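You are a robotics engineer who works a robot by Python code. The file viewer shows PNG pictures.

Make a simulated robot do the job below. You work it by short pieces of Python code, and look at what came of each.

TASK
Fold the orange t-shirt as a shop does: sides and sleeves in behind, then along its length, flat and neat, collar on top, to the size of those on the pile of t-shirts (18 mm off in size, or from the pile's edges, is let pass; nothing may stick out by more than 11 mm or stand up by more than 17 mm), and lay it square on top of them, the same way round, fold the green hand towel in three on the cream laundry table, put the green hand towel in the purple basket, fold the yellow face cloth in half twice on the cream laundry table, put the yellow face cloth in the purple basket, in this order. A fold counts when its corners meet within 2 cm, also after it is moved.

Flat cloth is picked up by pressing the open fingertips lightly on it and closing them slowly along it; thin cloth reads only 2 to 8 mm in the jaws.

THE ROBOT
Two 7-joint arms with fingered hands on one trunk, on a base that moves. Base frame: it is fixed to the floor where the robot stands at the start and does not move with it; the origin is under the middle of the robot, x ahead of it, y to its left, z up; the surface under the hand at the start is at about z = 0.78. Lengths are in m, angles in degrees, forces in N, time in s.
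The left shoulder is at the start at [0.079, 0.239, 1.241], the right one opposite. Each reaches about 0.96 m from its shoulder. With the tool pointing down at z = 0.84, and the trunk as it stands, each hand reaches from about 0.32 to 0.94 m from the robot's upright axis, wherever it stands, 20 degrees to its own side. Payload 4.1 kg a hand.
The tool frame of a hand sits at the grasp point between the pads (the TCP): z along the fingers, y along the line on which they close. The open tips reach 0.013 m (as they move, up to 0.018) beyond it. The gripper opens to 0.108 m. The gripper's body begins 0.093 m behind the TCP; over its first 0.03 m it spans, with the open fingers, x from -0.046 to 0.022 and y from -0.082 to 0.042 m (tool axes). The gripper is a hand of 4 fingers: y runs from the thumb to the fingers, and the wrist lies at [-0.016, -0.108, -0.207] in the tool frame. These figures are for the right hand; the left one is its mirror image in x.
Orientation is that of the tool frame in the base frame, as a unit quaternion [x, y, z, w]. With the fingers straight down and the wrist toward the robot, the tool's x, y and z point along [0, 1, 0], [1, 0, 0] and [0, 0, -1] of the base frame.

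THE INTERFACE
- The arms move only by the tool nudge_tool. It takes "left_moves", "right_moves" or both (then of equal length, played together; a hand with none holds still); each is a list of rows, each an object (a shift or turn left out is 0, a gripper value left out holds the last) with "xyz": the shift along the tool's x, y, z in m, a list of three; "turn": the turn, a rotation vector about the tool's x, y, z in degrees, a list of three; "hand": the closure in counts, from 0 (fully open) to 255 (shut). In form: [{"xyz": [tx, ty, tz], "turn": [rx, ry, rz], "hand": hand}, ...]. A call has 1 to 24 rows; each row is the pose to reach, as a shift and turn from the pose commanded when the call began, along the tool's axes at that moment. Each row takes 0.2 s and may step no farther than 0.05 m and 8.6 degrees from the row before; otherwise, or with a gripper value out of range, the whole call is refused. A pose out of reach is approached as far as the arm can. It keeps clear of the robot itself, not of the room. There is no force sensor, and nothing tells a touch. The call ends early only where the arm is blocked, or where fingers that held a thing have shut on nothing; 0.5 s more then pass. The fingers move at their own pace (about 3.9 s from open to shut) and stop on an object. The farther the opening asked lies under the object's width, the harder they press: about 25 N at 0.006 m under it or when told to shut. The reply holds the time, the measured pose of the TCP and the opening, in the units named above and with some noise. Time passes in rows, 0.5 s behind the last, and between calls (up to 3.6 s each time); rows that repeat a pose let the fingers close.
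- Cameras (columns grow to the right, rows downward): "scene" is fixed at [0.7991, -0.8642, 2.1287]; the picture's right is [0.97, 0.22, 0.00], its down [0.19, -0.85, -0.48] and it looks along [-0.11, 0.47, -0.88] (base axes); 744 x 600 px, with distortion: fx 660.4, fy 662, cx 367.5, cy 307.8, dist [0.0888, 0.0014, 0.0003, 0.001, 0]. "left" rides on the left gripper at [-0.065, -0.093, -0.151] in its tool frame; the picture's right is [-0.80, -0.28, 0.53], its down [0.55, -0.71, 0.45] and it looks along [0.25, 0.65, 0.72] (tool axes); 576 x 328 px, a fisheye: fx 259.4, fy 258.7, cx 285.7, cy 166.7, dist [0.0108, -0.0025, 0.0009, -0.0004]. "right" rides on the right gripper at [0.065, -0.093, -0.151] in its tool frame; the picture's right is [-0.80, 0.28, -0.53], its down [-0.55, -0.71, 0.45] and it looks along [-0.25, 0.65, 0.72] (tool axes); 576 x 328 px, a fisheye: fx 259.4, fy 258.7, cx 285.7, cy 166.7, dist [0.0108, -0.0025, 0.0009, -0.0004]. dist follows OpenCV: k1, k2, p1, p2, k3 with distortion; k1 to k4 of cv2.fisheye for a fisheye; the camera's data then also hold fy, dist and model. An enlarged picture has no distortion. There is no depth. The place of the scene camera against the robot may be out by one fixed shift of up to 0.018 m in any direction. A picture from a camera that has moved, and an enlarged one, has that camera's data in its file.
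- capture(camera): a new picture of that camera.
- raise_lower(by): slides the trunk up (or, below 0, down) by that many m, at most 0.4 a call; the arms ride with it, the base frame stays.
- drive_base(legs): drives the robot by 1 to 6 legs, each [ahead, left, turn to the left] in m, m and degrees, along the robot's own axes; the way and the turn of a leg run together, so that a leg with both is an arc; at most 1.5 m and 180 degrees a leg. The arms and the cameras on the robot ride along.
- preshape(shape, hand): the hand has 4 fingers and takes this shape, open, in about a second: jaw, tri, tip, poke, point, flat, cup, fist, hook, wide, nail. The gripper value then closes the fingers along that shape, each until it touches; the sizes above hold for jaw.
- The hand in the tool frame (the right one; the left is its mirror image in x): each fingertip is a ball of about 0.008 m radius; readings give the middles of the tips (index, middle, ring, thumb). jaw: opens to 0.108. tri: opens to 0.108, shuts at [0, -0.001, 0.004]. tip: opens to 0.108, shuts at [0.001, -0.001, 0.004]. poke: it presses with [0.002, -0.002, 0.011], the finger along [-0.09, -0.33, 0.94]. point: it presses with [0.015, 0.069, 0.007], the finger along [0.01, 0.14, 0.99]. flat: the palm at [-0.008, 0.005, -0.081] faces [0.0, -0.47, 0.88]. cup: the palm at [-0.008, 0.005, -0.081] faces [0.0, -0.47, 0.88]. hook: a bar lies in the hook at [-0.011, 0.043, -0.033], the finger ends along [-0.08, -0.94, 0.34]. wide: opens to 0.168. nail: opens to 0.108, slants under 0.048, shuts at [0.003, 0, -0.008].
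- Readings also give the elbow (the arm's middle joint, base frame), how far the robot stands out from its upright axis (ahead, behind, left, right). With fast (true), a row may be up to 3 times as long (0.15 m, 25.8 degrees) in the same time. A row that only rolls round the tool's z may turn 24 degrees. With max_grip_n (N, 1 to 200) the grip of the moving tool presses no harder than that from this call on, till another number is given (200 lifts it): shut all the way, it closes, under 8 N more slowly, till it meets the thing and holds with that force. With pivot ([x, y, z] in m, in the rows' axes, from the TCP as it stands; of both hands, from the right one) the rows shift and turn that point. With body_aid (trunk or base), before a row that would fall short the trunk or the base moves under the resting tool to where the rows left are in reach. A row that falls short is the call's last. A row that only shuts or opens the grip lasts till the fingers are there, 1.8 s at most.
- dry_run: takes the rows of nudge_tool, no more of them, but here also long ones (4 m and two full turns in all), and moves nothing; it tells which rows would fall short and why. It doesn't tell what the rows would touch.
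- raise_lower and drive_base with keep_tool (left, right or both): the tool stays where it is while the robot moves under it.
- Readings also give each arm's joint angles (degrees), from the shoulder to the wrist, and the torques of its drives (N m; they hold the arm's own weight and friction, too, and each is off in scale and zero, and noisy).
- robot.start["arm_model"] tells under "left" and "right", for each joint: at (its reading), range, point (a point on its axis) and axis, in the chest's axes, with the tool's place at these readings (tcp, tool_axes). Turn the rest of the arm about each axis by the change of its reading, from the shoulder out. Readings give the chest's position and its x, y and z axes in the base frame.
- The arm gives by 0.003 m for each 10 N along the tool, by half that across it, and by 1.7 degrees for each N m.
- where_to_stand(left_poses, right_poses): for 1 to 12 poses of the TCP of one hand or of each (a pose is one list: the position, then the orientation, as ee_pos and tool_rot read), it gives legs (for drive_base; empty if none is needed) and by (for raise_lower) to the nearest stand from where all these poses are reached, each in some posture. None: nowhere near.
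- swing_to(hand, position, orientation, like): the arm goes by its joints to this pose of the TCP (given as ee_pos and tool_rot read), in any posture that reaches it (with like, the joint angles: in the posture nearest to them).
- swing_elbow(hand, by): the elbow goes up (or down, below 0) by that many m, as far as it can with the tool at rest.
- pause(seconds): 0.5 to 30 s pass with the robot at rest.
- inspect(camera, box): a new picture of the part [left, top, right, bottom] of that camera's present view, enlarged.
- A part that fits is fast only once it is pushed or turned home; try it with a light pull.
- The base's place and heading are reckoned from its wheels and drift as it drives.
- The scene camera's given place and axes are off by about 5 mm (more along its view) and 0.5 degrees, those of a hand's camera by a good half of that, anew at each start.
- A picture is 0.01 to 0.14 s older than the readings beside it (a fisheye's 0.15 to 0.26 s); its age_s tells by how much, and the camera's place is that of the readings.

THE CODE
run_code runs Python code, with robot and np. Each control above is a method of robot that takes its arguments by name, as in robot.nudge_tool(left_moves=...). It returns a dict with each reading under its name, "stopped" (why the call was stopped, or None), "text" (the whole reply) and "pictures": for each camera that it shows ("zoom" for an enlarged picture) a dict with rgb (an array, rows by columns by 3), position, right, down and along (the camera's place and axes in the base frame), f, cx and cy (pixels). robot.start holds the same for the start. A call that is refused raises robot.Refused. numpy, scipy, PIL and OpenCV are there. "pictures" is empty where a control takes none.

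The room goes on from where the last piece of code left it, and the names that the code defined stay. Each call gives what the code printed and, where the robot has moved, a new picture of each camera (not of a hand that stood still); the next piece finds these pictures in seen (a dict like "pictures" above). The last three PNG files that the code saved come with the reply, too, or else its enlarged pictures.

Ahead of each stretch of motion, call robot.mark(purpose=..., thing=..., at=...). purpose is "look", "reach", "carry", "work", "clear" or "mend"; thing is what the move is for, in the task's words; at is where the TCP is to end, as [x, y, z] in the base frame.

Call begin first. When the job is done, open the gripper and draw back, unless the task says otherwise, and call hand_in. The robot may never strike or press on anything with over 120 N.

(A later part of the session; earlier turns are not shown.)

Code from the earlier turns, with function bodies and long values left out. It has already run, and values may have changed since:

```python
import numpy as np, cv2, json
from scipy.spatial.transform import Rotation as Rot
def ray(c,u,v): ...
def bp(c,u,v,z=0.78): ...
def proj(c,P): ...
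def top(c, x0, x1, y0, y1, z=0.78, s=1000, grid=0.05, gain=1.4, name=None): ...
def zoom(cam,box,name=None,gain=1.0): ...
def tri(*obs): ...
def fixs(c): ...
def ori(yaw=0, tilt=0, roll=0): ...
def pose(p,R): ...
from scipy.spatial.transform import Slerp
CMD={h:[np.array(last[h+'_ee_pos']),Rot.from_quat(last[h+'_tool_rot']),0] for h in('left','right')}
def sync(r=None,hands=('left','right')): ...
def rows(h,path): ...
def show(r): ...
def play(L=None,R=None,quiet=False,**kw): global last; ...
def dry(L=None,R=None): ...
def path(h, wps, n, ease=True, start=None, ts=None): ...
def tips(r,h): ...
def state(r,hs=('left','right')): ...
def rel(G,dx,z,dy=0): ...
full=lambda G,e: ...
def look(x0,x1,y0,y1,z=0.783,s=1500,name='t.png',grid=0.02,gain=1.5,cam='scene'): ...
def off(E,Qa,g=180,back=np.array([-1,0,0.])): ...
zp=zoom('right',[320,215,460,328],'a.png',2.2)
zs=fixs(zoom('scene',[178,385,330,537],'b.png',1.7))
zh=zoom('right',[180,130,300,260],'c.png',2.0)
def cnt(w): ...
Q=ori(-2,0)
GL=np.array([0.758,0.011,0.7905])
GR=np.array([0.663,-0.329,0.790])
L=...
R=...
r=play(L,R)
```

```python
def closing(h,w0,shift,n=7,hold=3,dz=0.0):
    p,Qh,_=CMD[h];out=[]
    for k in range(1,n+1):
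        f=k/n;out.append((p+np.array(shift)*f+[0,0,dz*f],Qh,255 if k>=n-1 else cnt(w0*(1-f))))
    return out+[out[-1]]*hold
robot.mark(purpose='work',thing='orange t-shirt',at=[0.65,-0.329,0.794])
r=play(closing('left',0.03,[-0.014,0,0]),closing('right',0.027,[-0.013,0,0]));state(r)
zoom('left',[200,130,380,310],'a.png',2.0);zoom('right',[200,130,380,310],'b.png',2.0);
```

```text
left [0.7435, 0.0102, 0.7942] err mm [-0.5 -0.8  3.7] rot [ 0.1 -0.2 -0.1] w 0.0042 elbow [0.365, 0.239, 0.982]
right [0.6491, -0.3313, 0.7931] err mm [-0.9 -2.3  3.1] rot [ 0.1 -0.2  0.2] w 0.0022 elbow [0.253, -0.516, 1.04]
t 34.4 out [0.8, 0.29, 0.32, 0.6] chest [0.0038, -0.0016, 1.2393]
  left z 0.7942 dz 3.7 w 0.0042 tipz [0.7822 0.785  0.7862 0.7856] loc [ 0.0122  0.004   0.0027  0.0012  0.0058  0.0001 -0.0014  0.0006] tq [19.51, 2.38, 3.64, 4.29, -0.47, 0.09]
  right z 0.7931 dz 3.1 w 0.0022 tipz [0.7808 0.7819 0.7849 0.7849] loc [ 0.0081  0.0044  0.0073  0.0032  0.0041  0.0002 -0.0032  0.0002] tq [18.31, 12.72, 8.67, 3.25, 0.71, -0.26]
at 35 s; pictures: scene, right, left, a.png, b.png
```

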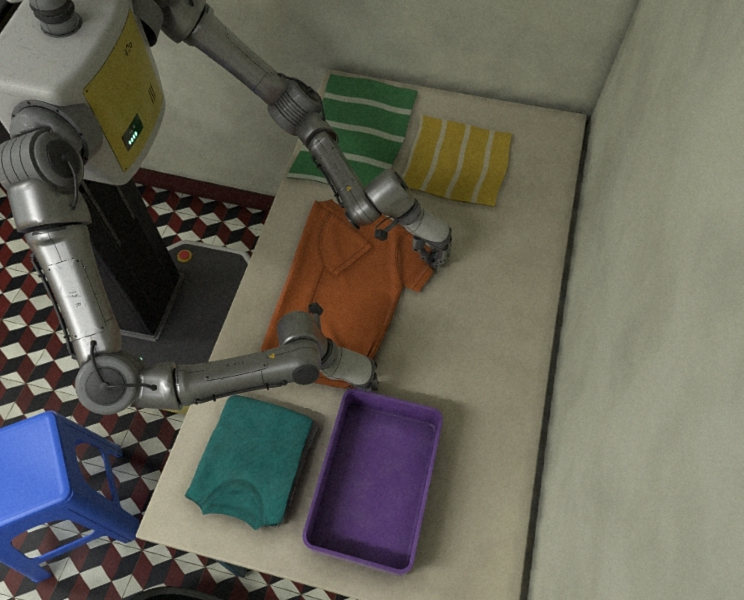

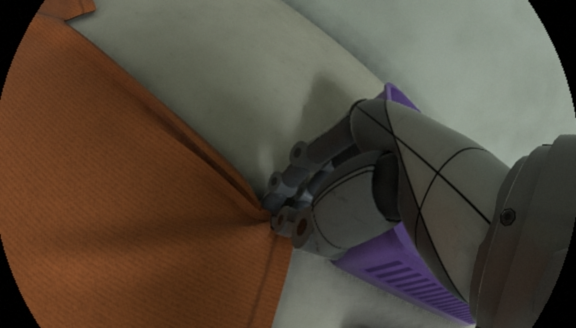

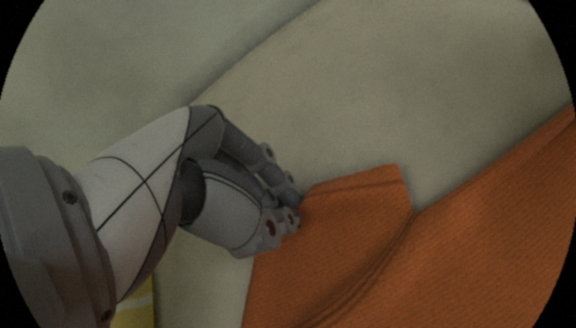

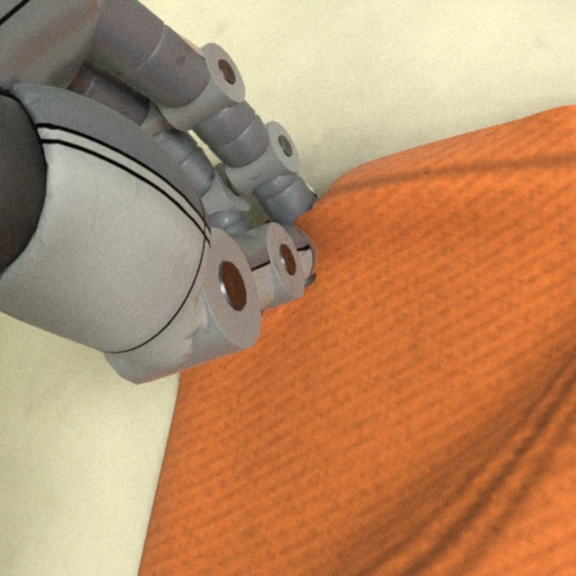

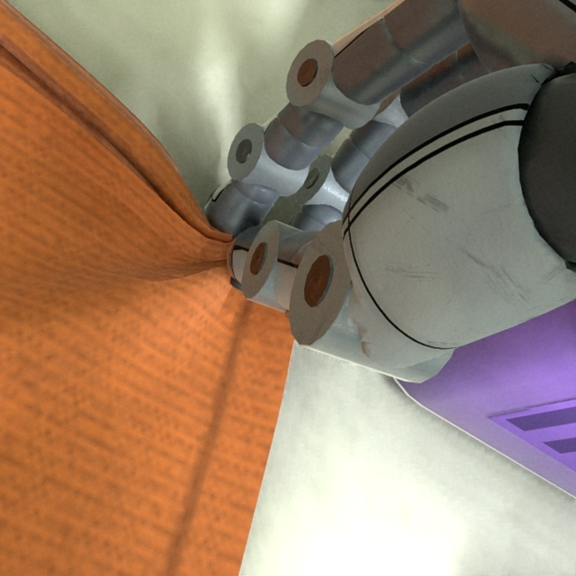

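```python
def arc(P0,P1,H,a0,a1,n,Qa,Qb,ease=True):
    # half ellipse from P0 to P1, height H; fractions a0..a1
    sl=Slerp([0,1],Rot.concatenate([Qa,Qb]));u=np.arange(1,n+1)/n
    if ease:u=0.6*u+0.4*(3*u**2-2*u**3)
    out=[]
    for a in a0+(a1-a0)*u:
        f=(1-np.cos(np.pi*a))/2
        out.append((P0+(P1-P0)*f+[0,0,H*np.sin(np.pi*a)],sl(min(1,a)),None))
    return out
AL0=CMD['left'][0].copy()+[0,0,0.003];AR0=CMD['right'][0].copy()+[0,0,0.003]
AL1=np.array([0.497,0.020,0.812]);AR1=np.array([0.568,-0.326,0.804]);Q35=ori(-2,35)
robot.mark(purpose='work',thing='orange t-shirt',at=[0.607,-0.327,0.84])
r=play(arc(AL0,AL1,0.112,0,0.5,10,Q,Q35),arc(AR0,AR1,0.042,0,0.5,10,Q,Q35))
zoom('scene',[240,170,480,410],'a.png',1.6);
```

```text
clock: 36.4
left_ee_pos: [0.6971, 0.012, 0.8848]
left_tool_rot: [0.716, 0.693, 0.061, 0.064]
left_grip_width: 0.0
left_shape: jaw
left_fingertips: [[-0.0116, 0.009, 0.0047], [0.0098, 0.0009, 0.0021], [0.0276, 0.0045, -0.0001], [-0.0036, 0.006, -0.003]]
left_joint angles: [40.3, 15.0, -48.7, 94.4, 0.9, -80.6, 59.2]
left_joint torques: [21.5, 2.22, 5.58, 6.05, -1.43, 0.55, -0.06]
left_elbow: [0.347, 0.283, 0.967]
right_ee_pos: [0.6339, -0.3305, 0.8282]
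right_tool_rot: [0.715, 0.693, 0.061, 0.061]
right_grip_width: 0.0
right_shape: jaw
right_fingertips: [[0.0148, 0.0047, 0.0038], [-0.0102, 0.0058, 0.004], [-0.027, 0.0003, 0.0005], [0.002, -0.0025, 0.001]]
right_joint angles: [21.4, 55.5, -26.5, 101.6, -149.4, 55.1, -139.2]
right_joint torques: [19.04, 14.73, 11.91, 3.79, 0.59, -1.22, 0.03]
right_elbow: [0.217, -0.537, 1.042]
left joints allow a turn about the tool's z of: [180.0, -90.0]
right joints allow a turn about the tool's z of: [360.0, -20.0]
trunk travel left (down, up): [-0.745, 0.195]
robot x, y, heading: [-0.0008, -0.0013, -0.2]
stands out: [0.74, 0.29, 0.36, 0.62]
chest position: [0.005, -0.0018, 1.238]
chest axes: [[1.0, 0.0, -0.0041], [0.0, 1.0, 0.0014], [0.0041, -0.0014, 1.0]]
stopped in row 6 (left hand): the held thing left the tool; the commanded pose is now the measured one
STOPPED stopped in row 6 (left hand): the held thing left the tool; the commanded pose is now the measured one
left [0.6971, 0.012, 0.8848] err mm [ 76.6  -3.5 -29.9] rot [0.2 7.4 0.1] w 0.0 elbow [0.347, 0.283, 0.967]
right [0.6339, -0.3305, 0.8282] err mm [ 24.9  -3.  -12.3] rot [0.4 7.6 0.2] w 0.0 elbow [0.217, -0.537, 1.042]
t 36.4 out [0.74, 0.29, 0.36, 0.62] chest [0.005, -0.0018, 1.238]
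at 36 s; pictures: scene, right, left, a.png
```

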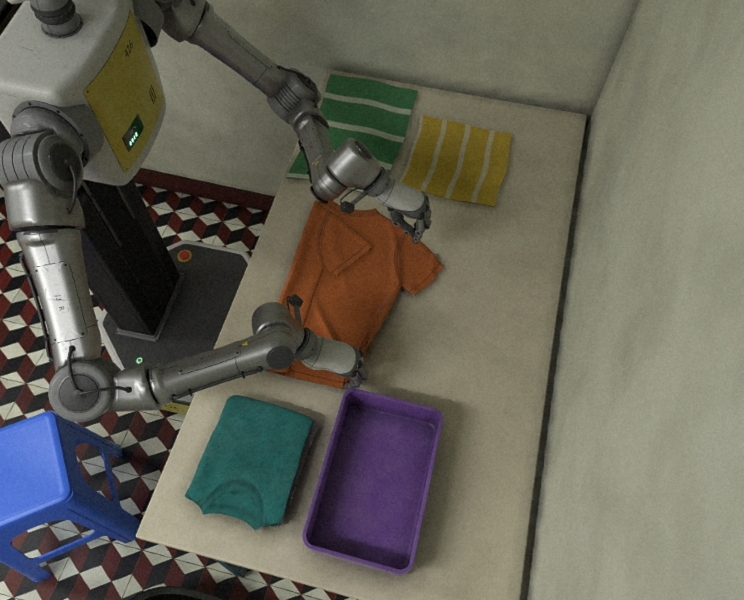

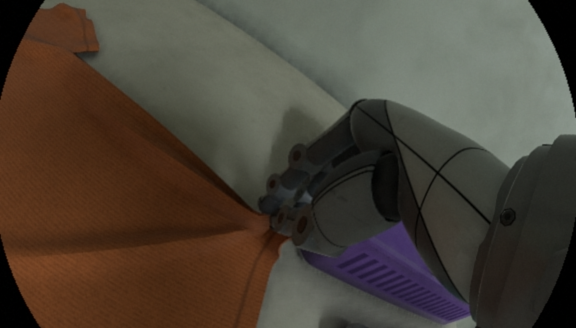

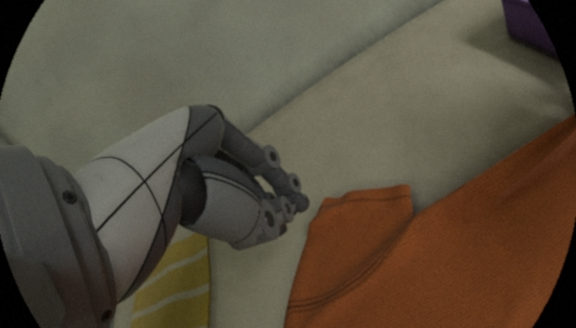

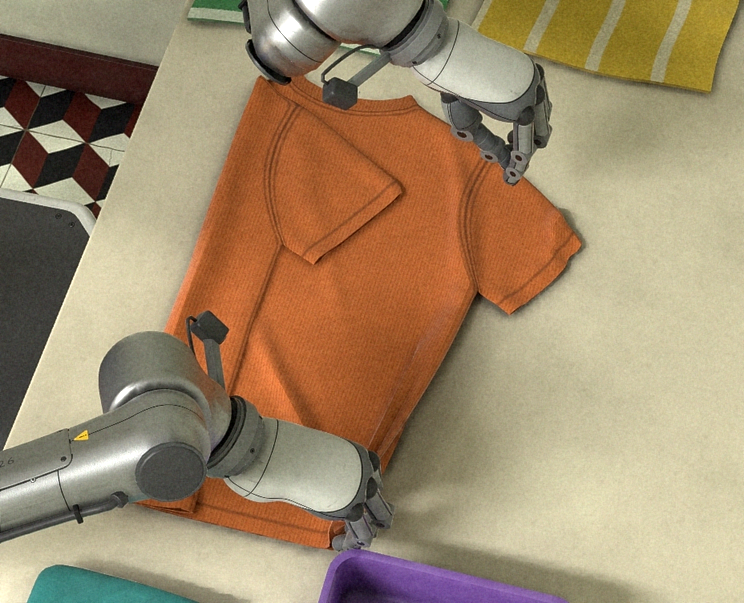

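```python
sync(r)
z1=look(0.36,0.84,-0.40,0.20)
zl=zoom('left',[270,150,440,320],'a.png',2.0);zoom('right',[200,130,380,310],'b.png',2.0);
top(zl,0.64,0.84,-0.12,0.12,z=0.784,s=3000,grid=0.02,gain=2,name='a.png');
```

```text
at 36 s; pictures: t.png, b.png, a.png
```

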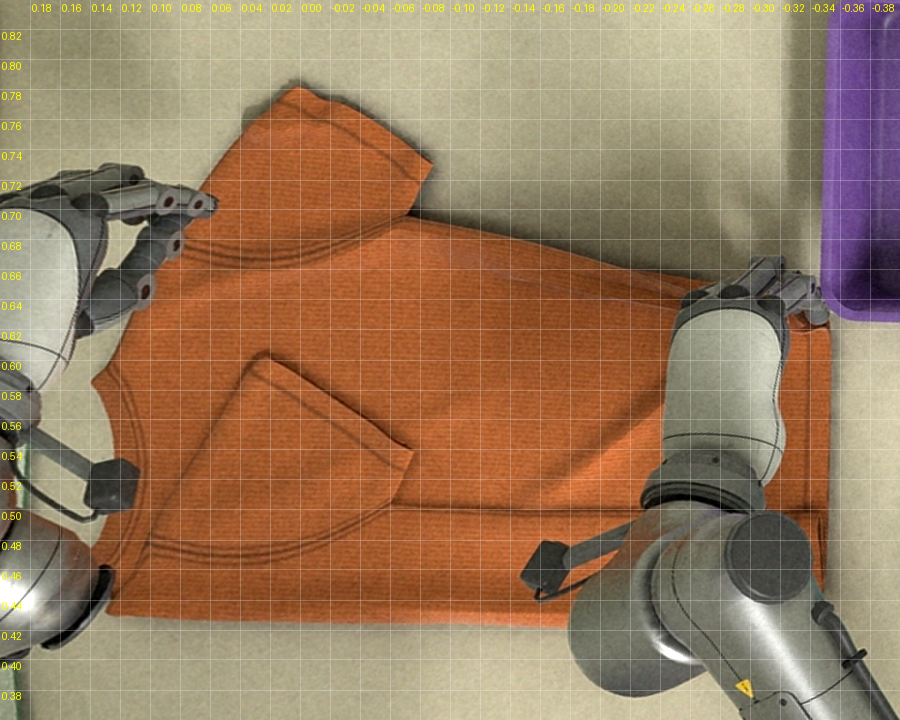

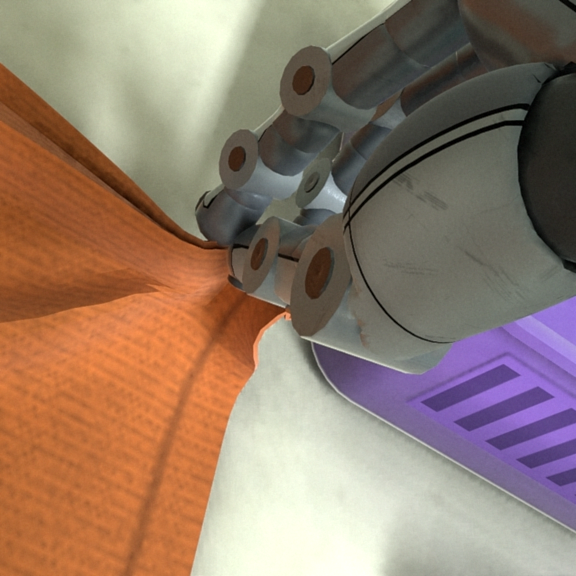

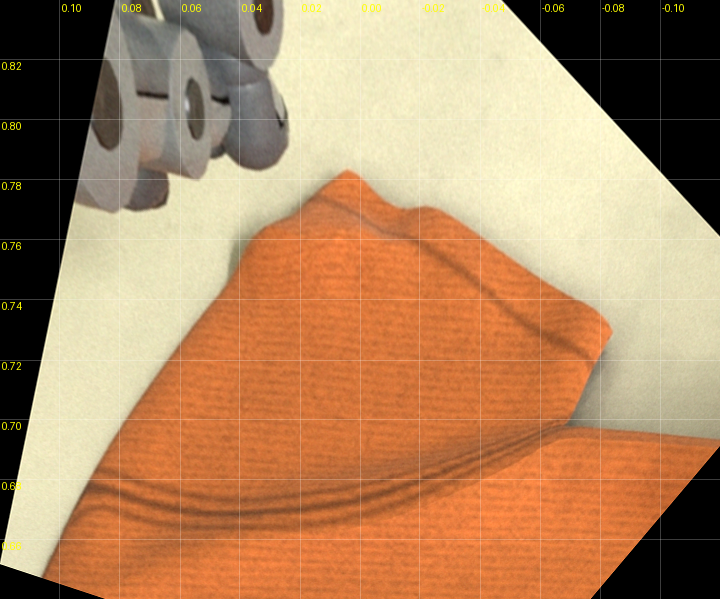

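```python
GL=np.array([0.744,0.003,0.791])
robot.mark(purpose='mend',thing='orange t-shirt',at=GL.tolist())
L=path('left',[(GL+[-0.012,0.002,0.05],ori(-2,3),cnt(0.041)),(GL+[0,0,0.014],Q,None),(GL,Q,None)],12,ts=[0.45,0.8,1])
L=[(p,q,cnt(0.041)) for p,q,g in L]
r=play(L);state(r,['left'])
zoom('left',[200,130,380,310],'a.png',2.0);
```

```text
left [0.7444, 0.0029, 0.7942] err mm [ 0.4 -0.1  3.2] rot [ 0.2 -0.4  0.1] w 0.0419 elbow [0.368, 0.236, 0.984]
right [0.6334, -0.3303, 0.8286] err mm [-0.5  0.2  0.4] rot [0. 0. 0.] w 0.0 elbow [0.217, -0.537, 1.042]
t 39.4 out [0.81, 0.29, 0.32, 0.62] chest [0.0041, -0.0019, 1.2382]
  left z 0.7942 dz 3.2 w 0.0419 tipz [0.7821 0.7826 0.787  0.7831] loc [ 0.0284  0.0043  0.028   0.0038  0.0284 -0.0005 -0.0282  0.0029] tq [20.19, 1.21, 3.46, 4.39, -0.55, 0.19]
at 39 s; pictures: scene, left, a.png
```

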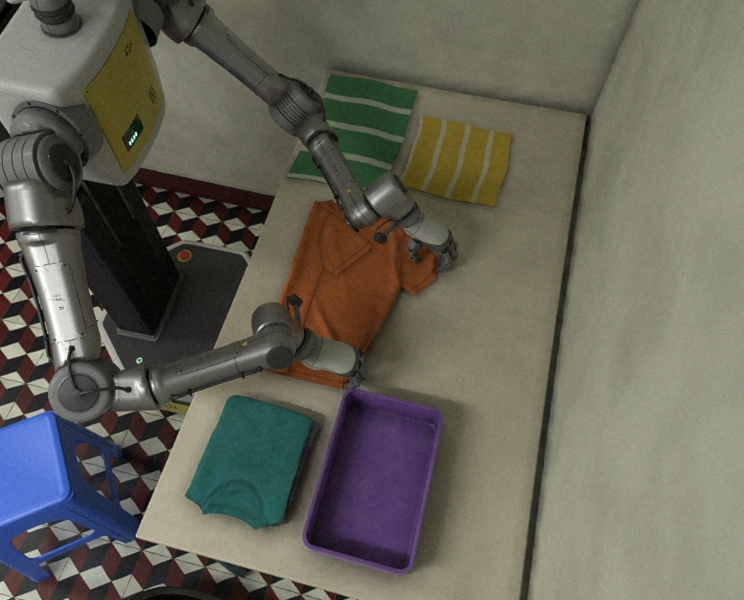

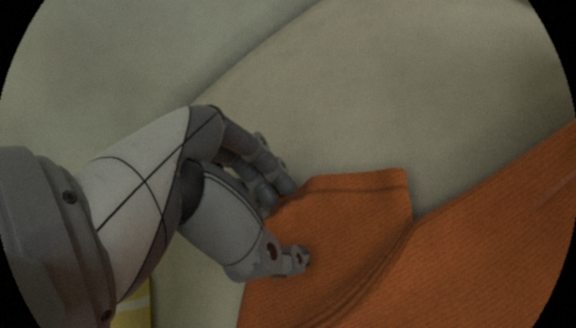

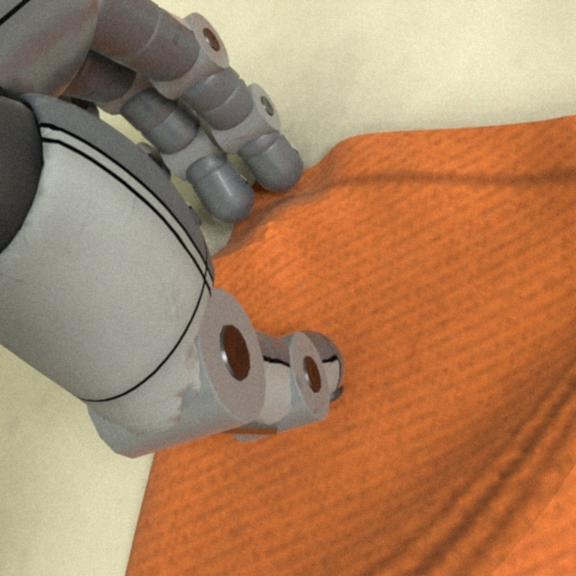

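```python
r=play([(GL,Q,255)]*4,max_grip_n=14);state(r,['left']);print(r['left_fingertips'])
zoom('left',[200,130,380,310],'a.png',2.0);
z1=look(0.36,0.84,-0.40,0.20)
```

```text
left [0.7442, 0.0024, 0.7949] err mm [ 0.2 -0.6  3.9] rot [ 0.2 -0.1  0.1] w 0.0 elbow [0.369, 0.235, 0.985]
right [0.6334, -0.3303, 0.8287] err mm [-0.5  0.2  0.5] rot [0. 0. 0.] w 0.0 elbow [0.217, -0.537, 1.042]
t 42.7 out [0.79, 0.29, 0.32, 0.62] chest [0.0039, -0.002, 1.2381]
  left z 0.7949 dz 3.9 w 0.0 tipz [0.7821 0.7823 0.7857 0.7816] loc [ 0.0035  0.0048  0.0037  0.0046  0.0012  0.0013 -0.0114  0.0053] tq [19.36, 1.77, 3.34, 3.5, -0.46, 0.16]
[[-0.0102, 0.0035, 0.0048], [0.0099, 0.0037, 0.0046], [0.0274, 0.0012, 0.0013], [0.0002, -0.0114, 0.0053]]
at 43 s; pictures: scene, left, a.png, t.png
```

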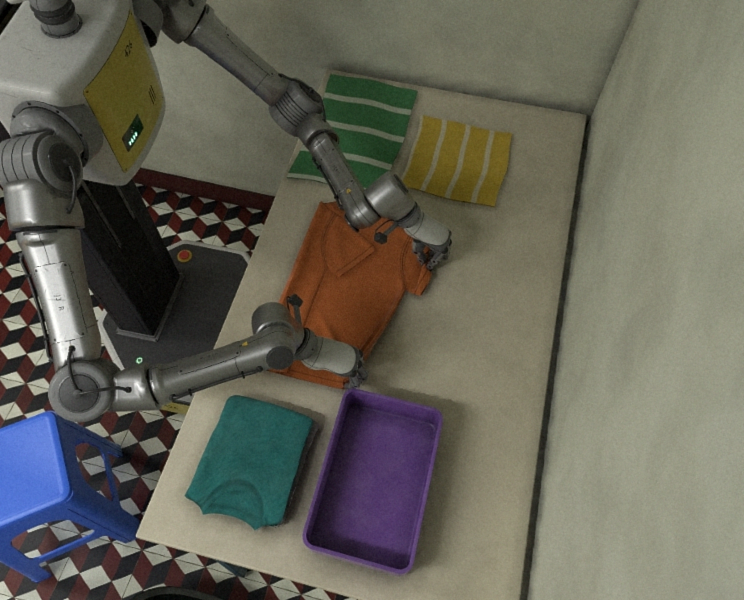

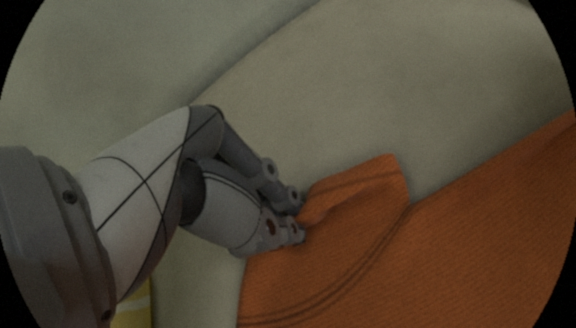

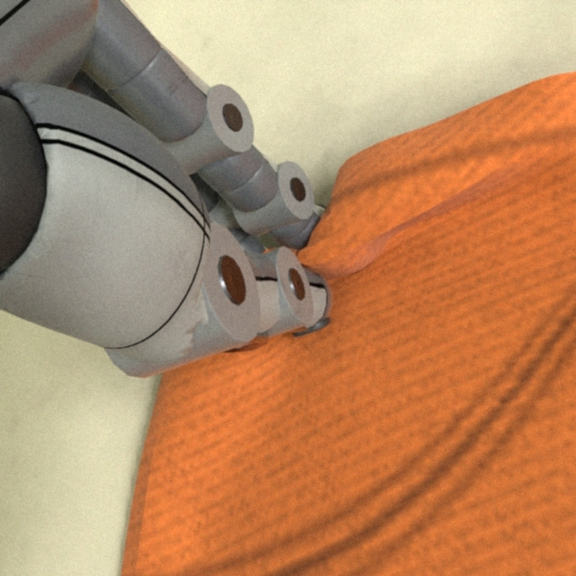

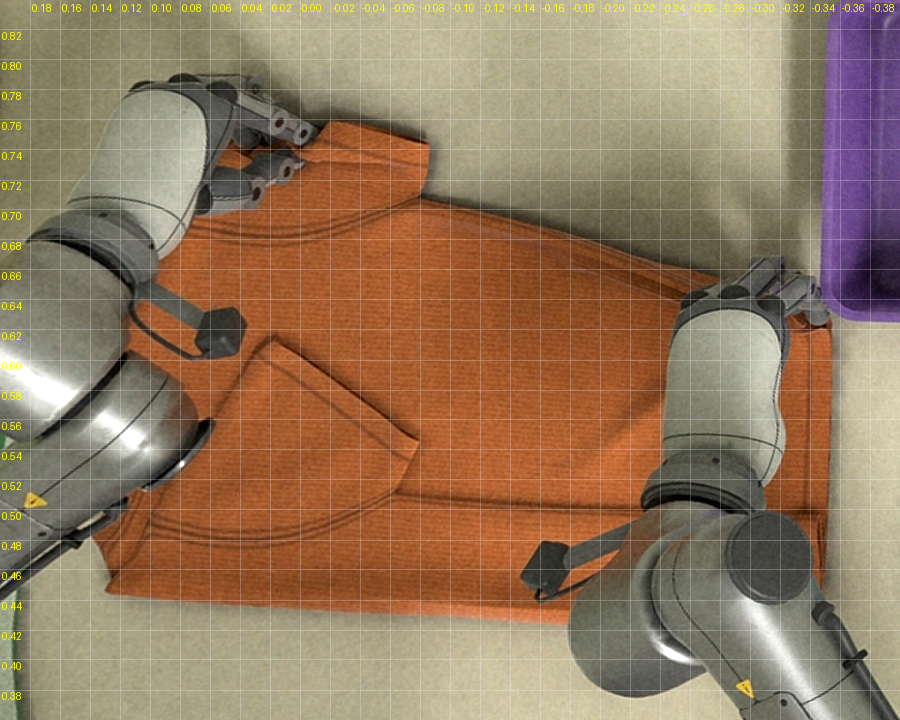

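```python
AL0=GL+[0,0,0.003];AL1=np.array([0.516,0.014,0.812]);AR0=np.array([0.655,-0.330,0.793]);AR1=np.array([0.576,-0.326,0.805])
Q35=ori(-3,35)
n=22;u=np.arange(1,n+1)/n;aa=0.93*(0.6*u+0.4*(3*u**2-2*u**3))
def arcpt(P0,P1,H,a): return P0+(P1-P0)*(1-np.cos(np.pi*a))/2+[0,0,H*np.sin(np.pi*a)]
sl=Slerp([0,1],Rot.concatenate([Q,Q35]))
L=[(arcpt(AL0,AL1,0.10,a),sl(min(1,a/0.93)),None) for a in aa]
pR,qR,_=CMD['right'];R=[]
for a in aa:
    b=max(a,0.33);w=np.clip((a-0.25)/0.25,0,1)
    R.append((pR*(1-w)+w*arcpt(AR0,AR1,0.038,b),Slerp([0,1],Rot.concatenate([qR,sl(min(1,b/0.93))]))(w),None))
robot.mark(purpose='work',thing='orange t-shirt',at=AR1.tolist())
r=play(L,R);print(r['left_fingertips'],r['right_fingertips'])
z1=look(0.36,0.72,-0.40,0.20,z=0.788)
```

```text
left [0.5184, 0.0145, 0.834] err mm [-0.3  0.6  0.4] rot [-0.3  0.  -0.1] w 0.0 elbow [0.19, 0.349, 0.89]
right [0.5761, -0.3256, 0.8137] err mm [-0.9  0.4  0.6] rot [ 0.1 -0.2  0.2] w 0.0 elbow [0.037, -0.392, 0.888]
t 47.6 out [0.6, 0.29, 0.42, 0.46] chest [0.0025, -0.001, 1.2383]
[[-0.011, 0.0042, 0.0056], [0.0095, 0.0031, 0.0057], [0.0274, 0.0012, 0.0013], [-0.0014, -0.0092, 0.0041]] [[0.0148, 0.0047, 0.0038], [-0.0102, 0.0058, 0.004], [-0.027, 0.0003, 0.0005], [0.002, -0.0025, 0.001]]
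at 48 s; pictures: scene, right, left, t.png
```

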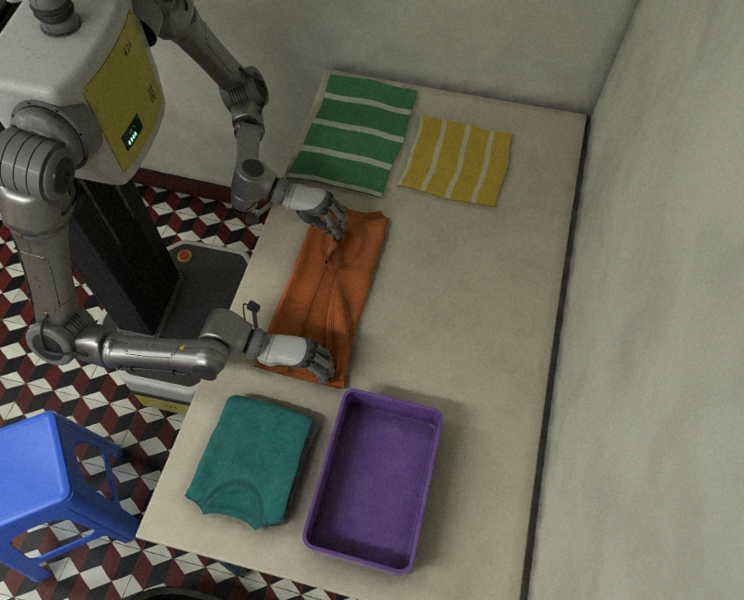

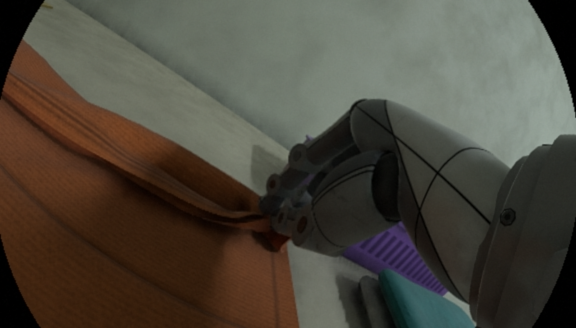

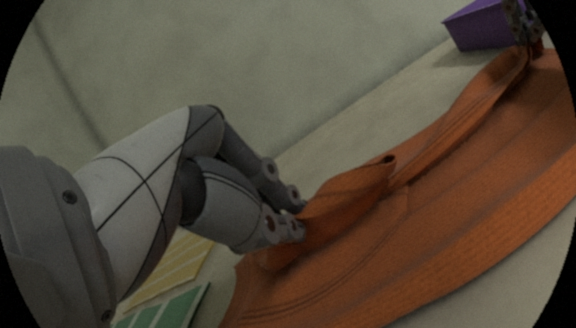

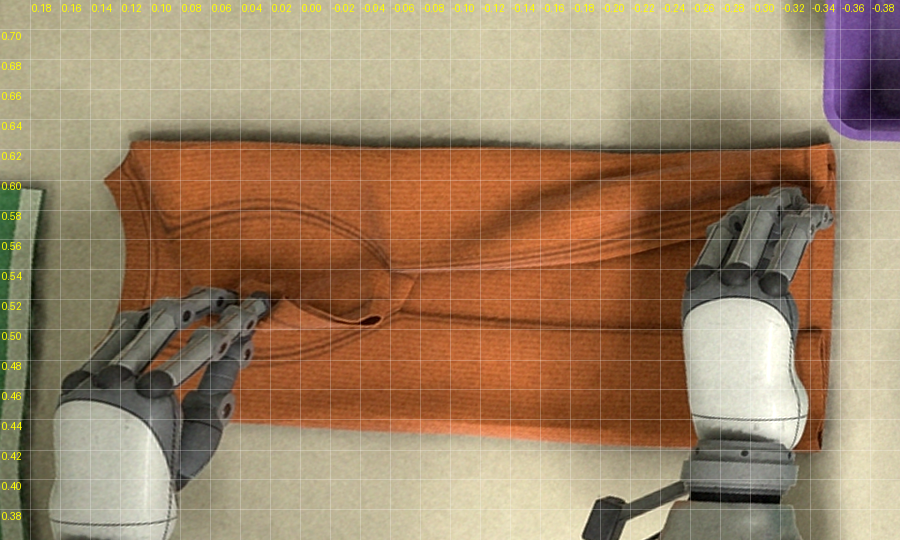

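```python
EL=np.array([0.526,0.012,0.812]);ER=np.array([0.553,-0.326,0.805])
robot.mark(purpose='work',thing='orange t-shirt',at=ER.tolist())
r=play(path('left',[(EL,Q35,None)],6),path('right',[(ER,Q35,None)],6))
z1=look(0.36,0.72,-0.40,0.20,z=0.788)
```

```text
left [0.525, 0.0125, 0.8123] err mm [-1.   0.5  0.3] rot [-0.4  0.1 -0.1] w 0.0 elbow [0.188, 0.347, 0.888]
right [0.5527, -0.3255, 0.8056] err mm [-0.3  0.5  0.6] rot [ 0.1 -0.2  0.2] w 0.0 elbow [0.013, -0.392, 0.89]
t 49.5 out [0.58, 0.29, 0.42, 0.46] chest [0.0025, -0.0011, 1.2383]
at 50 s; pictures: scene, right, left, t.png
```

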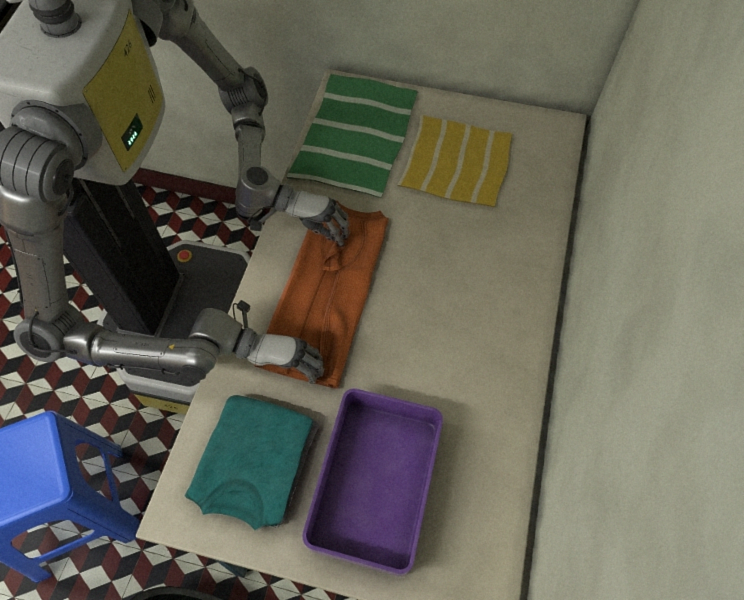

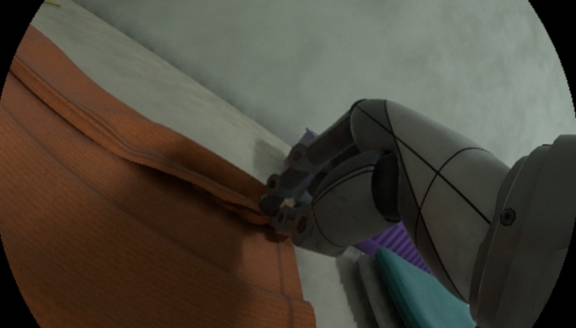

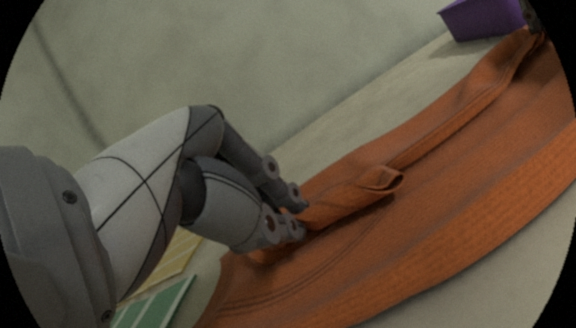

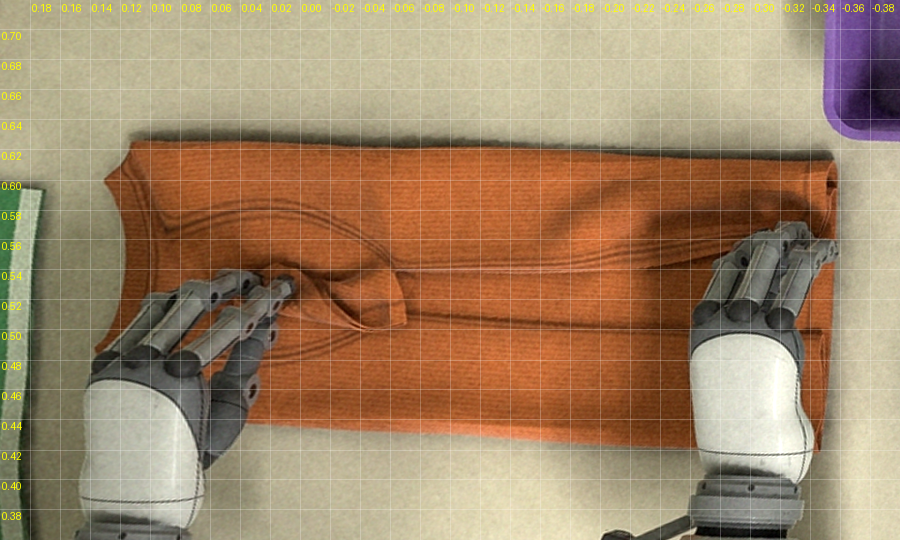

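```python
def comb(h,x_end,z,g):
    p,Qh,_=CMD[h]
    return p,Qh
Q10=ori(-3,8)
robot.mark(purpose='clear',thing='orange t-shirt',at=[0.49,-0.324,0.86])
pl=EL+[-0.012,0,0.001];pr=ER+[-0.004,0,0.001]
L=path('left',[(pl,Q35,None)],2)
R=path('right',[(pr,Q35,None)],2)
L+=path('left',[(pl+[0,0,0.005],ori(-3,25),None),(pl+[-0.03,0,0.003],ori(-3,10),None),(pl+[-0.075,0,0.004],Q10,None),(pl+[-0.09,0,0.06],Q10,None)],16,start=[pl,Q35,255],ts=[0.3,0.55,0.8,1],ease=False)
R+=path('right',[(pr+[0,0,0.005],ori(-3,25),None),(pr+[-0.022,0,0.002],ori(-3,10),None),(pr+[-0.05,0,0.003],Q10,None),(pr+[-0.06,0,0.06],Q10,None)],16,start=[pr,Q35,255],ts=[0.3,0.55,0.8,1],ease=False)
L=[(p,q,None if i<1 else cnt(0.026)) for i,(p,q,g) in enumerate(L)];R=[(p,q,None if i<1 else cnt(0.022)) for i,(p,q,g) in enumerate(R)]
dry(L,R)
r=play(L,R)
z1=look(0.36,0.72,-0.40,0.20,z=0.788)
```

```text
every row is in reach
left [0.4234, 0.0124, 0.8736] err mm [-0.6  0.4  0.6] rot [-0.  -0.2 -0.1] w 0.0282 elbow [0.194, 0.302, 0.879]
right [0.4887, -0.3251, 0.8665] err mm [-0.3  0.9  0.5] rot [ 0.1 -0.1 -0.2] w 0.0224 elbow [0.083, -0.518, 0.974]
t 54.2 out [0.54, 0.29, 0.38, 0.6] chest [0.0027, -0.0017, 1.238]
at 54 s; pictures: scene, right, left, t.png
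```

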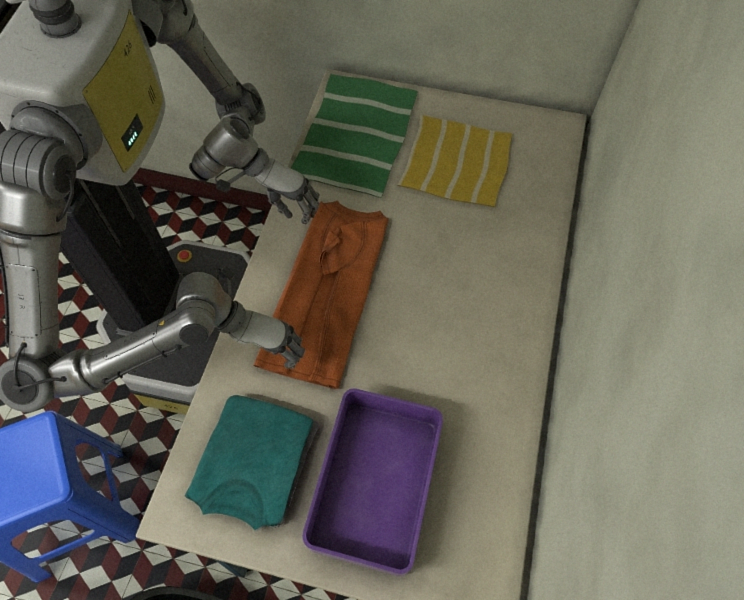

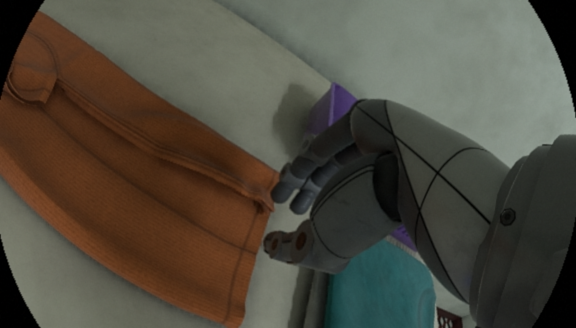

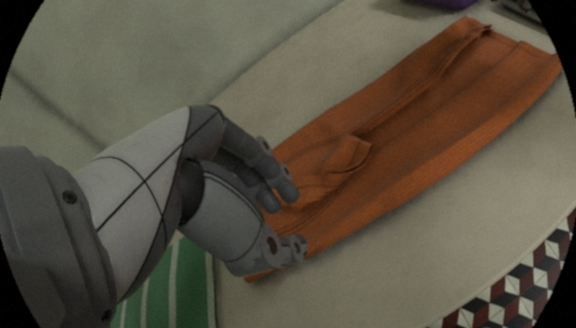

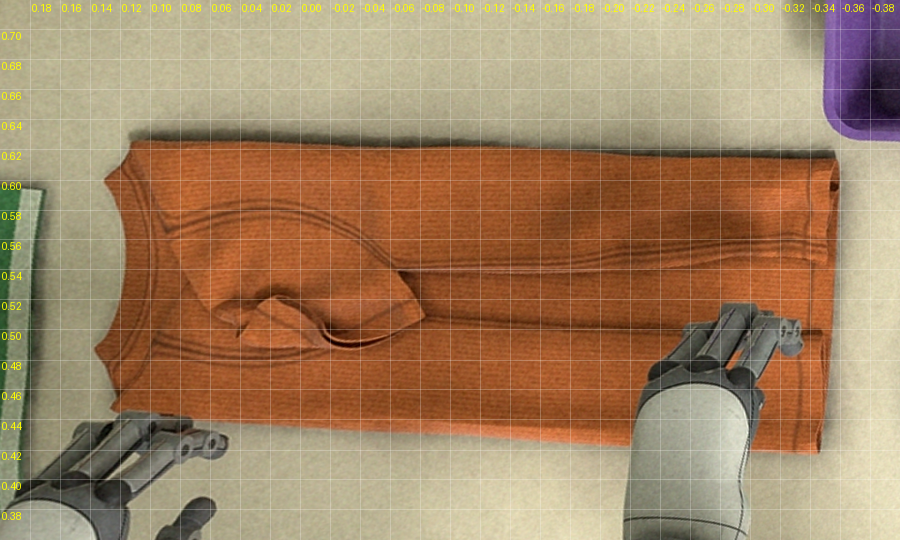

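```python
za=zoom('left',[280,110,400,230],'a.png',2.2)
zb=fixs(zoom('scene',[295,195,395,290],'b.png',1.8))
zc=zoom('right',[0,20,140,150],'c.png',2.2)
```

```text
at 54 s; pictures: a.png, b.png, c.png
```

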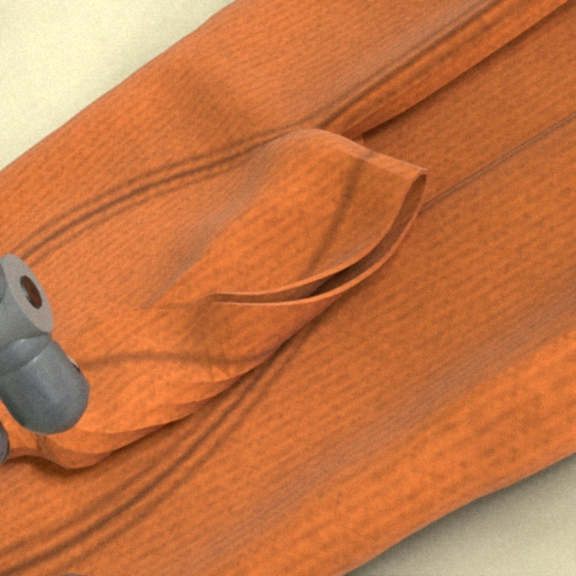

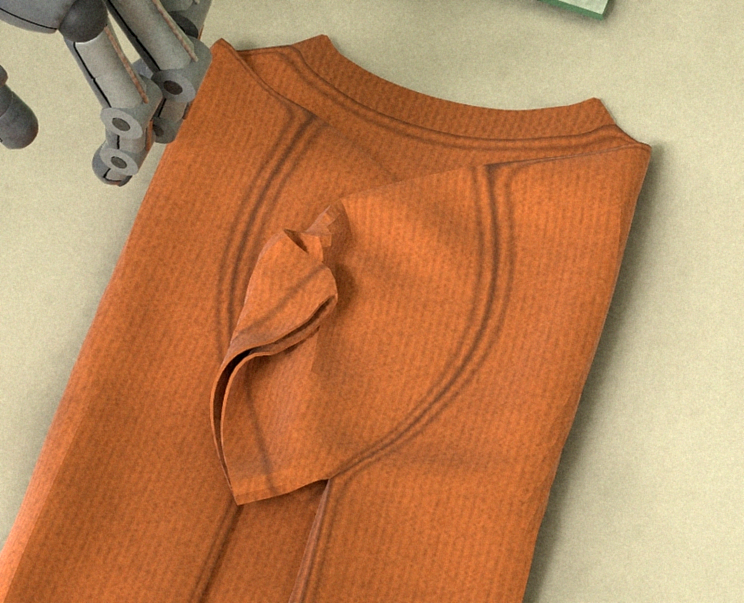

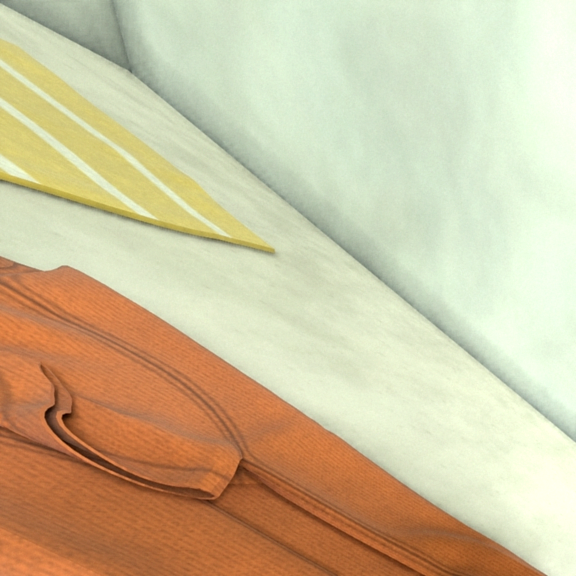

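```python
print('cuff low corner',tri((za,426,173),(zb,237,504),(zc,219,498)))
print('cuff kink',tri((za,210,298),(zb,335,297),(zc,58,404)))
print('tip',tri((zb,329,268),(zc,41,364)))
print('armpit',tri((zb,328,479),(zc,243,459)))
print('collar far',tri((zb,598,98),(zc,64,266)), bp(zb,598,98,0.784),bp(zb,326,35,0.784),bp(zb,650,146,0.788),bp(zb,221,39,0.79))
```

```text
cuff low corner (array([ 0.5105, -0.0813,  0.7902]), array([0.0018, 0.0033, 0.0017]))
cuff kink (array([ 0.5185, -0.0058,  0.7981]), array([0.0131, 0.014 , 0.0049]))
tip (array([0.523 , 0.011 , 0.8089]), array([0.0026, 0.0026]))
armpit (array([ 0.5411, -0.0692,  0.7986]), array([0.0024, 0.0024]))
collar far (array([0.6081, 0.1099, 0.8036]), array([0.0083, 0.0083])) [0.6003 0.1334 0.784 ] [0.4876 0.1399 0.784 ] [0.6258 0.1121 0.788 ] [0.4487 0.1241 0.79  ]
at 54 s; pictures: none, as the robot has not moved
```

```python
Qs=ori(-3,-18);w=0.06;bo=np.array([0,w/2+0.007,0.004])
def at_ball(b,Qh,o=bo): return np.array(b)-Qh.apply(o)
robot.mark(purpose='mend',thing='orange t-shirt',at=at_ball([0.47,0.002,0.80],Qs).tolist())
L=path('left',[(at_ball([0.545,0.003,0.84],Qs),Qs,cnt(w)),(at_ball([0.552,0.003,0.810],Qs),Qs,None),(at_ball([0.540,0.003,0.801],Qs),Qs,None),(at_ball([0.505,0.003,0.8005],Qs),Qs,None),(at_ball([0.478,0.003,0.799],Qs),Qs,None),(at_ball([0.462,0.002,0.806],Qs),Qs,None),(at_ball([0.45,-0.02,0.87],Qs),Qs,None)],24,ts=[0.3,0.42,0.5,0.64,0.76,0.84,1],ease=False)
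dry(L)
r=play(L)
zb=fixs(zoom('scene',[295,195,395,290],'b.png',1.8))
```

```text
every row is in reach
left [0.4154, -0.0177, 0.8858] err mm [-0.7  0.5  0.6] rot [ 0.1 -0.  -0.1] w 0.0589 elbow [0.353, 0.313, 0.98]
right [0.4886, -0.3249, 0.8668] err mm [-0.4  1.1  0.8] rot [ 0.1 -0.1 -0.2] w 0.0224 elbow [0.083, -0.518, 0.974]
t 59.6 out [0.54, 0.29, 0.39, 0.6] chest [0.0033, -0.0015, 1.2382]
at 60 s; pictures: scene, left, b.png
```

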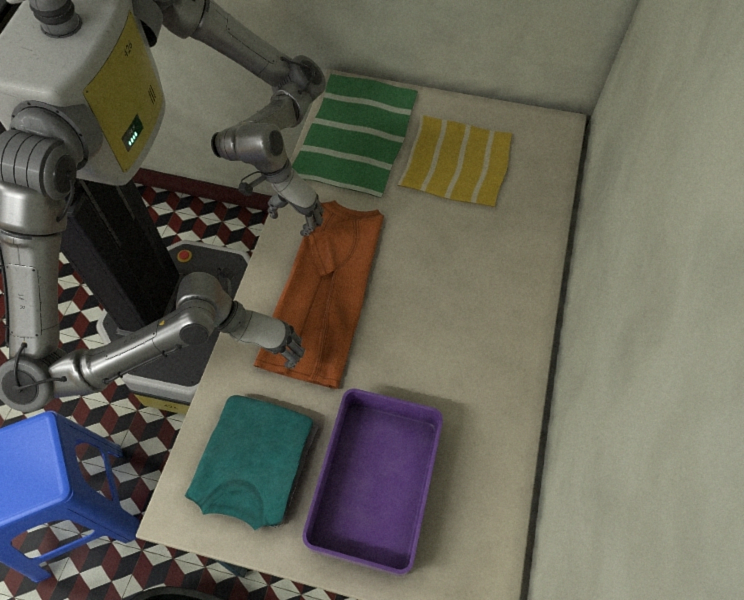

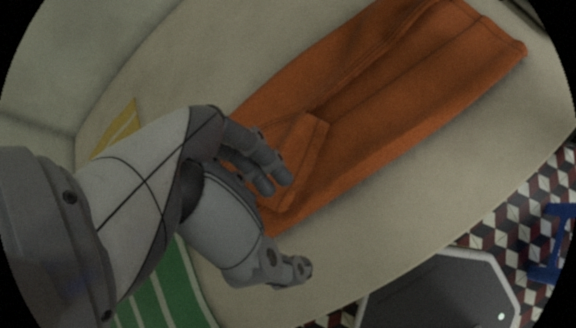

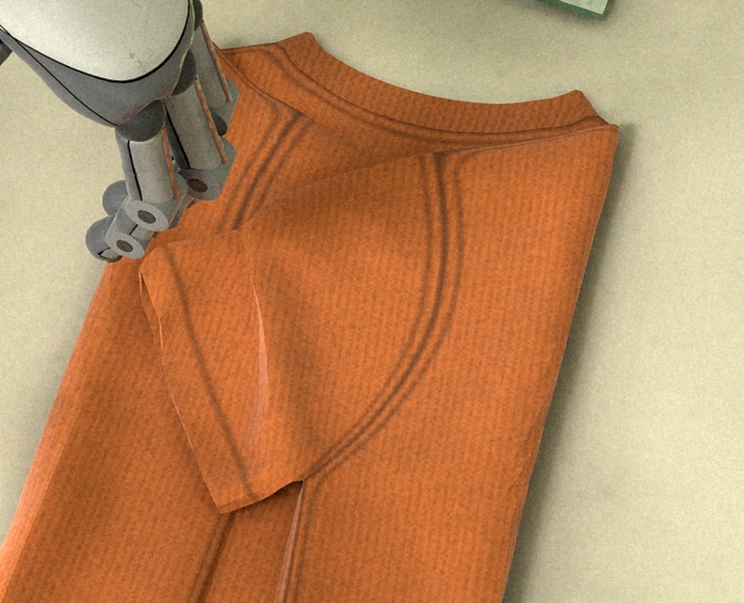

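```python
z1=look(0.38,0.68,-0.40,0.20,z=0.787,s=2000)
za=zoom('left',[215,50,385,230],'a.png',2.2)
zc=zoom('right',[0,20,140,150],'c.png',2.2)
```

```text
at 60 s; pictures: t.png, a.png, c.png
```

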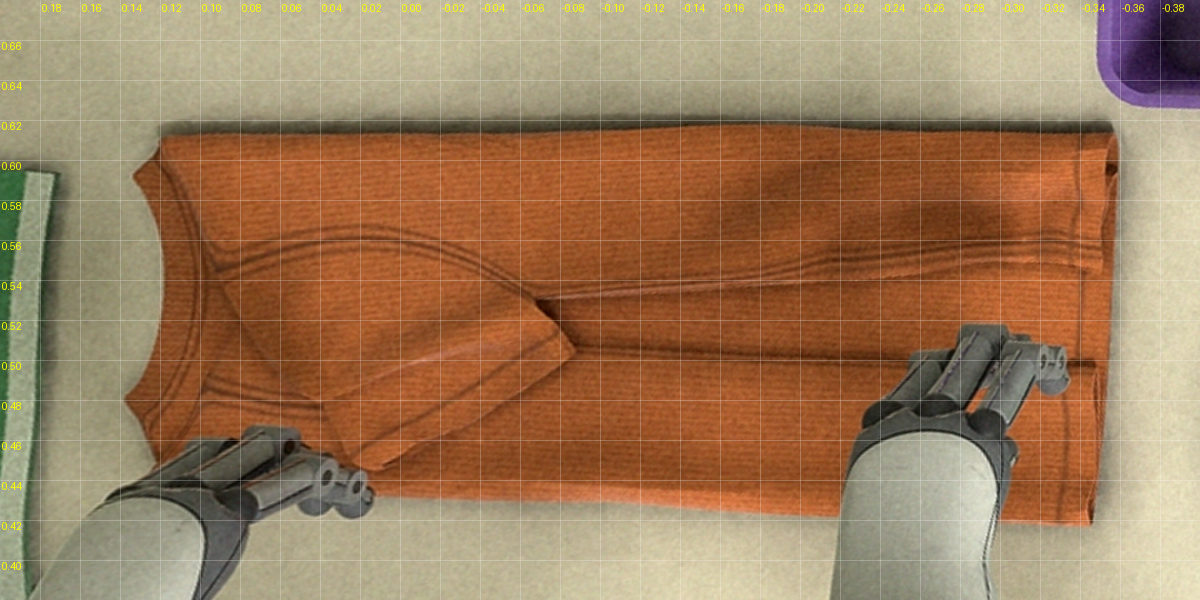

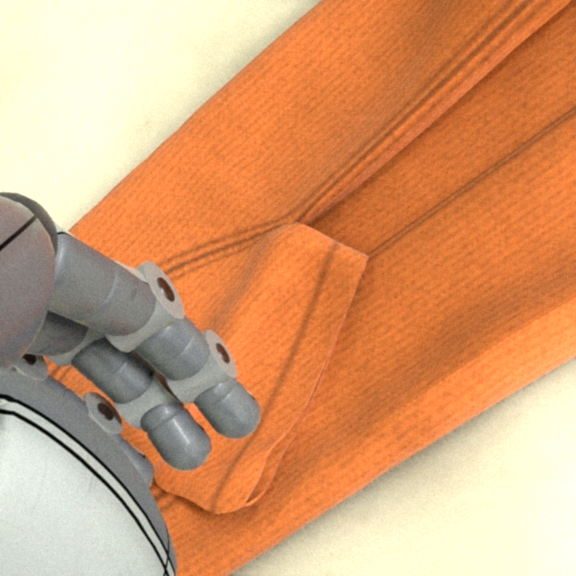

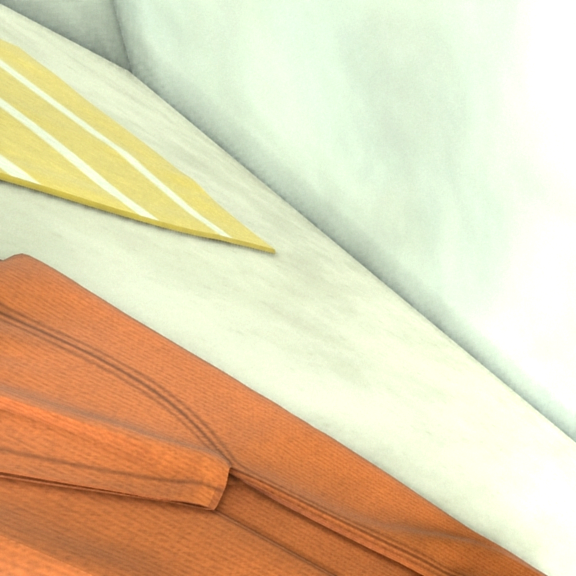

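```python
Qs=ori(-9,1.5);fw=Rot.from_euler('z',-9,degrees=True).apply([1,0,0])
P0=np.array([0.540,0.081,0.7935])
robot.mark(purpose='mend',thing='orange t-shirt',at=P0.tolist())
L=path('left',[(P0+[-0.02,-0.015,0.05],Qs,cnt(0.046)),(P0+[0,0,0.015],Qs,None),(P0,Qs,None)],12,ts=[0.55,0.8,1])
r=play(L);state(r,['left'])
n=6;L=[(P0+fw*0.0135*k/n,Qs,cnt(0.046+0.027*k/n)) for k in range(1,n+1)]
r=play(L);state(r,['left'])
z1=look(0.38,0.68,-0.40,0.20,z=0.787,s=2000)
```

```text
left [0.5398, 0.0808, 0.7957] err mm [-0.2 -0.2  2.2] rot [ 0.   0.1 -0.1] w 0.0477 elbow [0.324, 0.437, 1.019]
right [0.4885, -0.325, 0.8666] err mm [-0.5  1.   0.6] rot [ 0.1 -0.1 -0.2] w 0.0224 elbow [0.083, -0.518, 0.974]
t 62.5 out [0.61, 0.29, 0.5, 0.6] chest [0.0029, -0.0011, 1.238]
  left z 0.7957 dz 2.2 w 0.0477 tipz [0.7847 0.7847 0.7885 0.784 ] loc [ 0.0313  0.0038  0.0306  0.0037  0.0323  0.     -0.0321  0.0029] tq [15.65, 6.37, 5.75, 3.46, -0.81, 0.12]
left [0.5531, 0.079, 0.7951] err mm [-0.2  0.1  1.6] rot [-0.   0.2 -0. ] w 0.079 elbow [0.33, 0.433, 1.021]
right [0.4885, -0.325, 0.8664] err mm [-0.5  1.   0.4] rot [ 0.1 -0.1 -0.2] w 0.0224 elbow [0.082, -0.518, 0.974]
t 64.2 out [0.63, 0.29, 0.5, 0.6] chest [0.0033, -0.0011, 1.2379]
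  left z 0.7951 dz 1.6 w 0.079 tipz [0.784  0.7842 0.7889 0.7839] loc [ 0.0489  0.0042  0.0492  0.004   0.0454 -0.0008 -0.0469  0.0021] tq [15.46, 6.76, 5.47, 3.39, -0.85, 0.13]
at 64 s; pictures: scene, left, t.png
```

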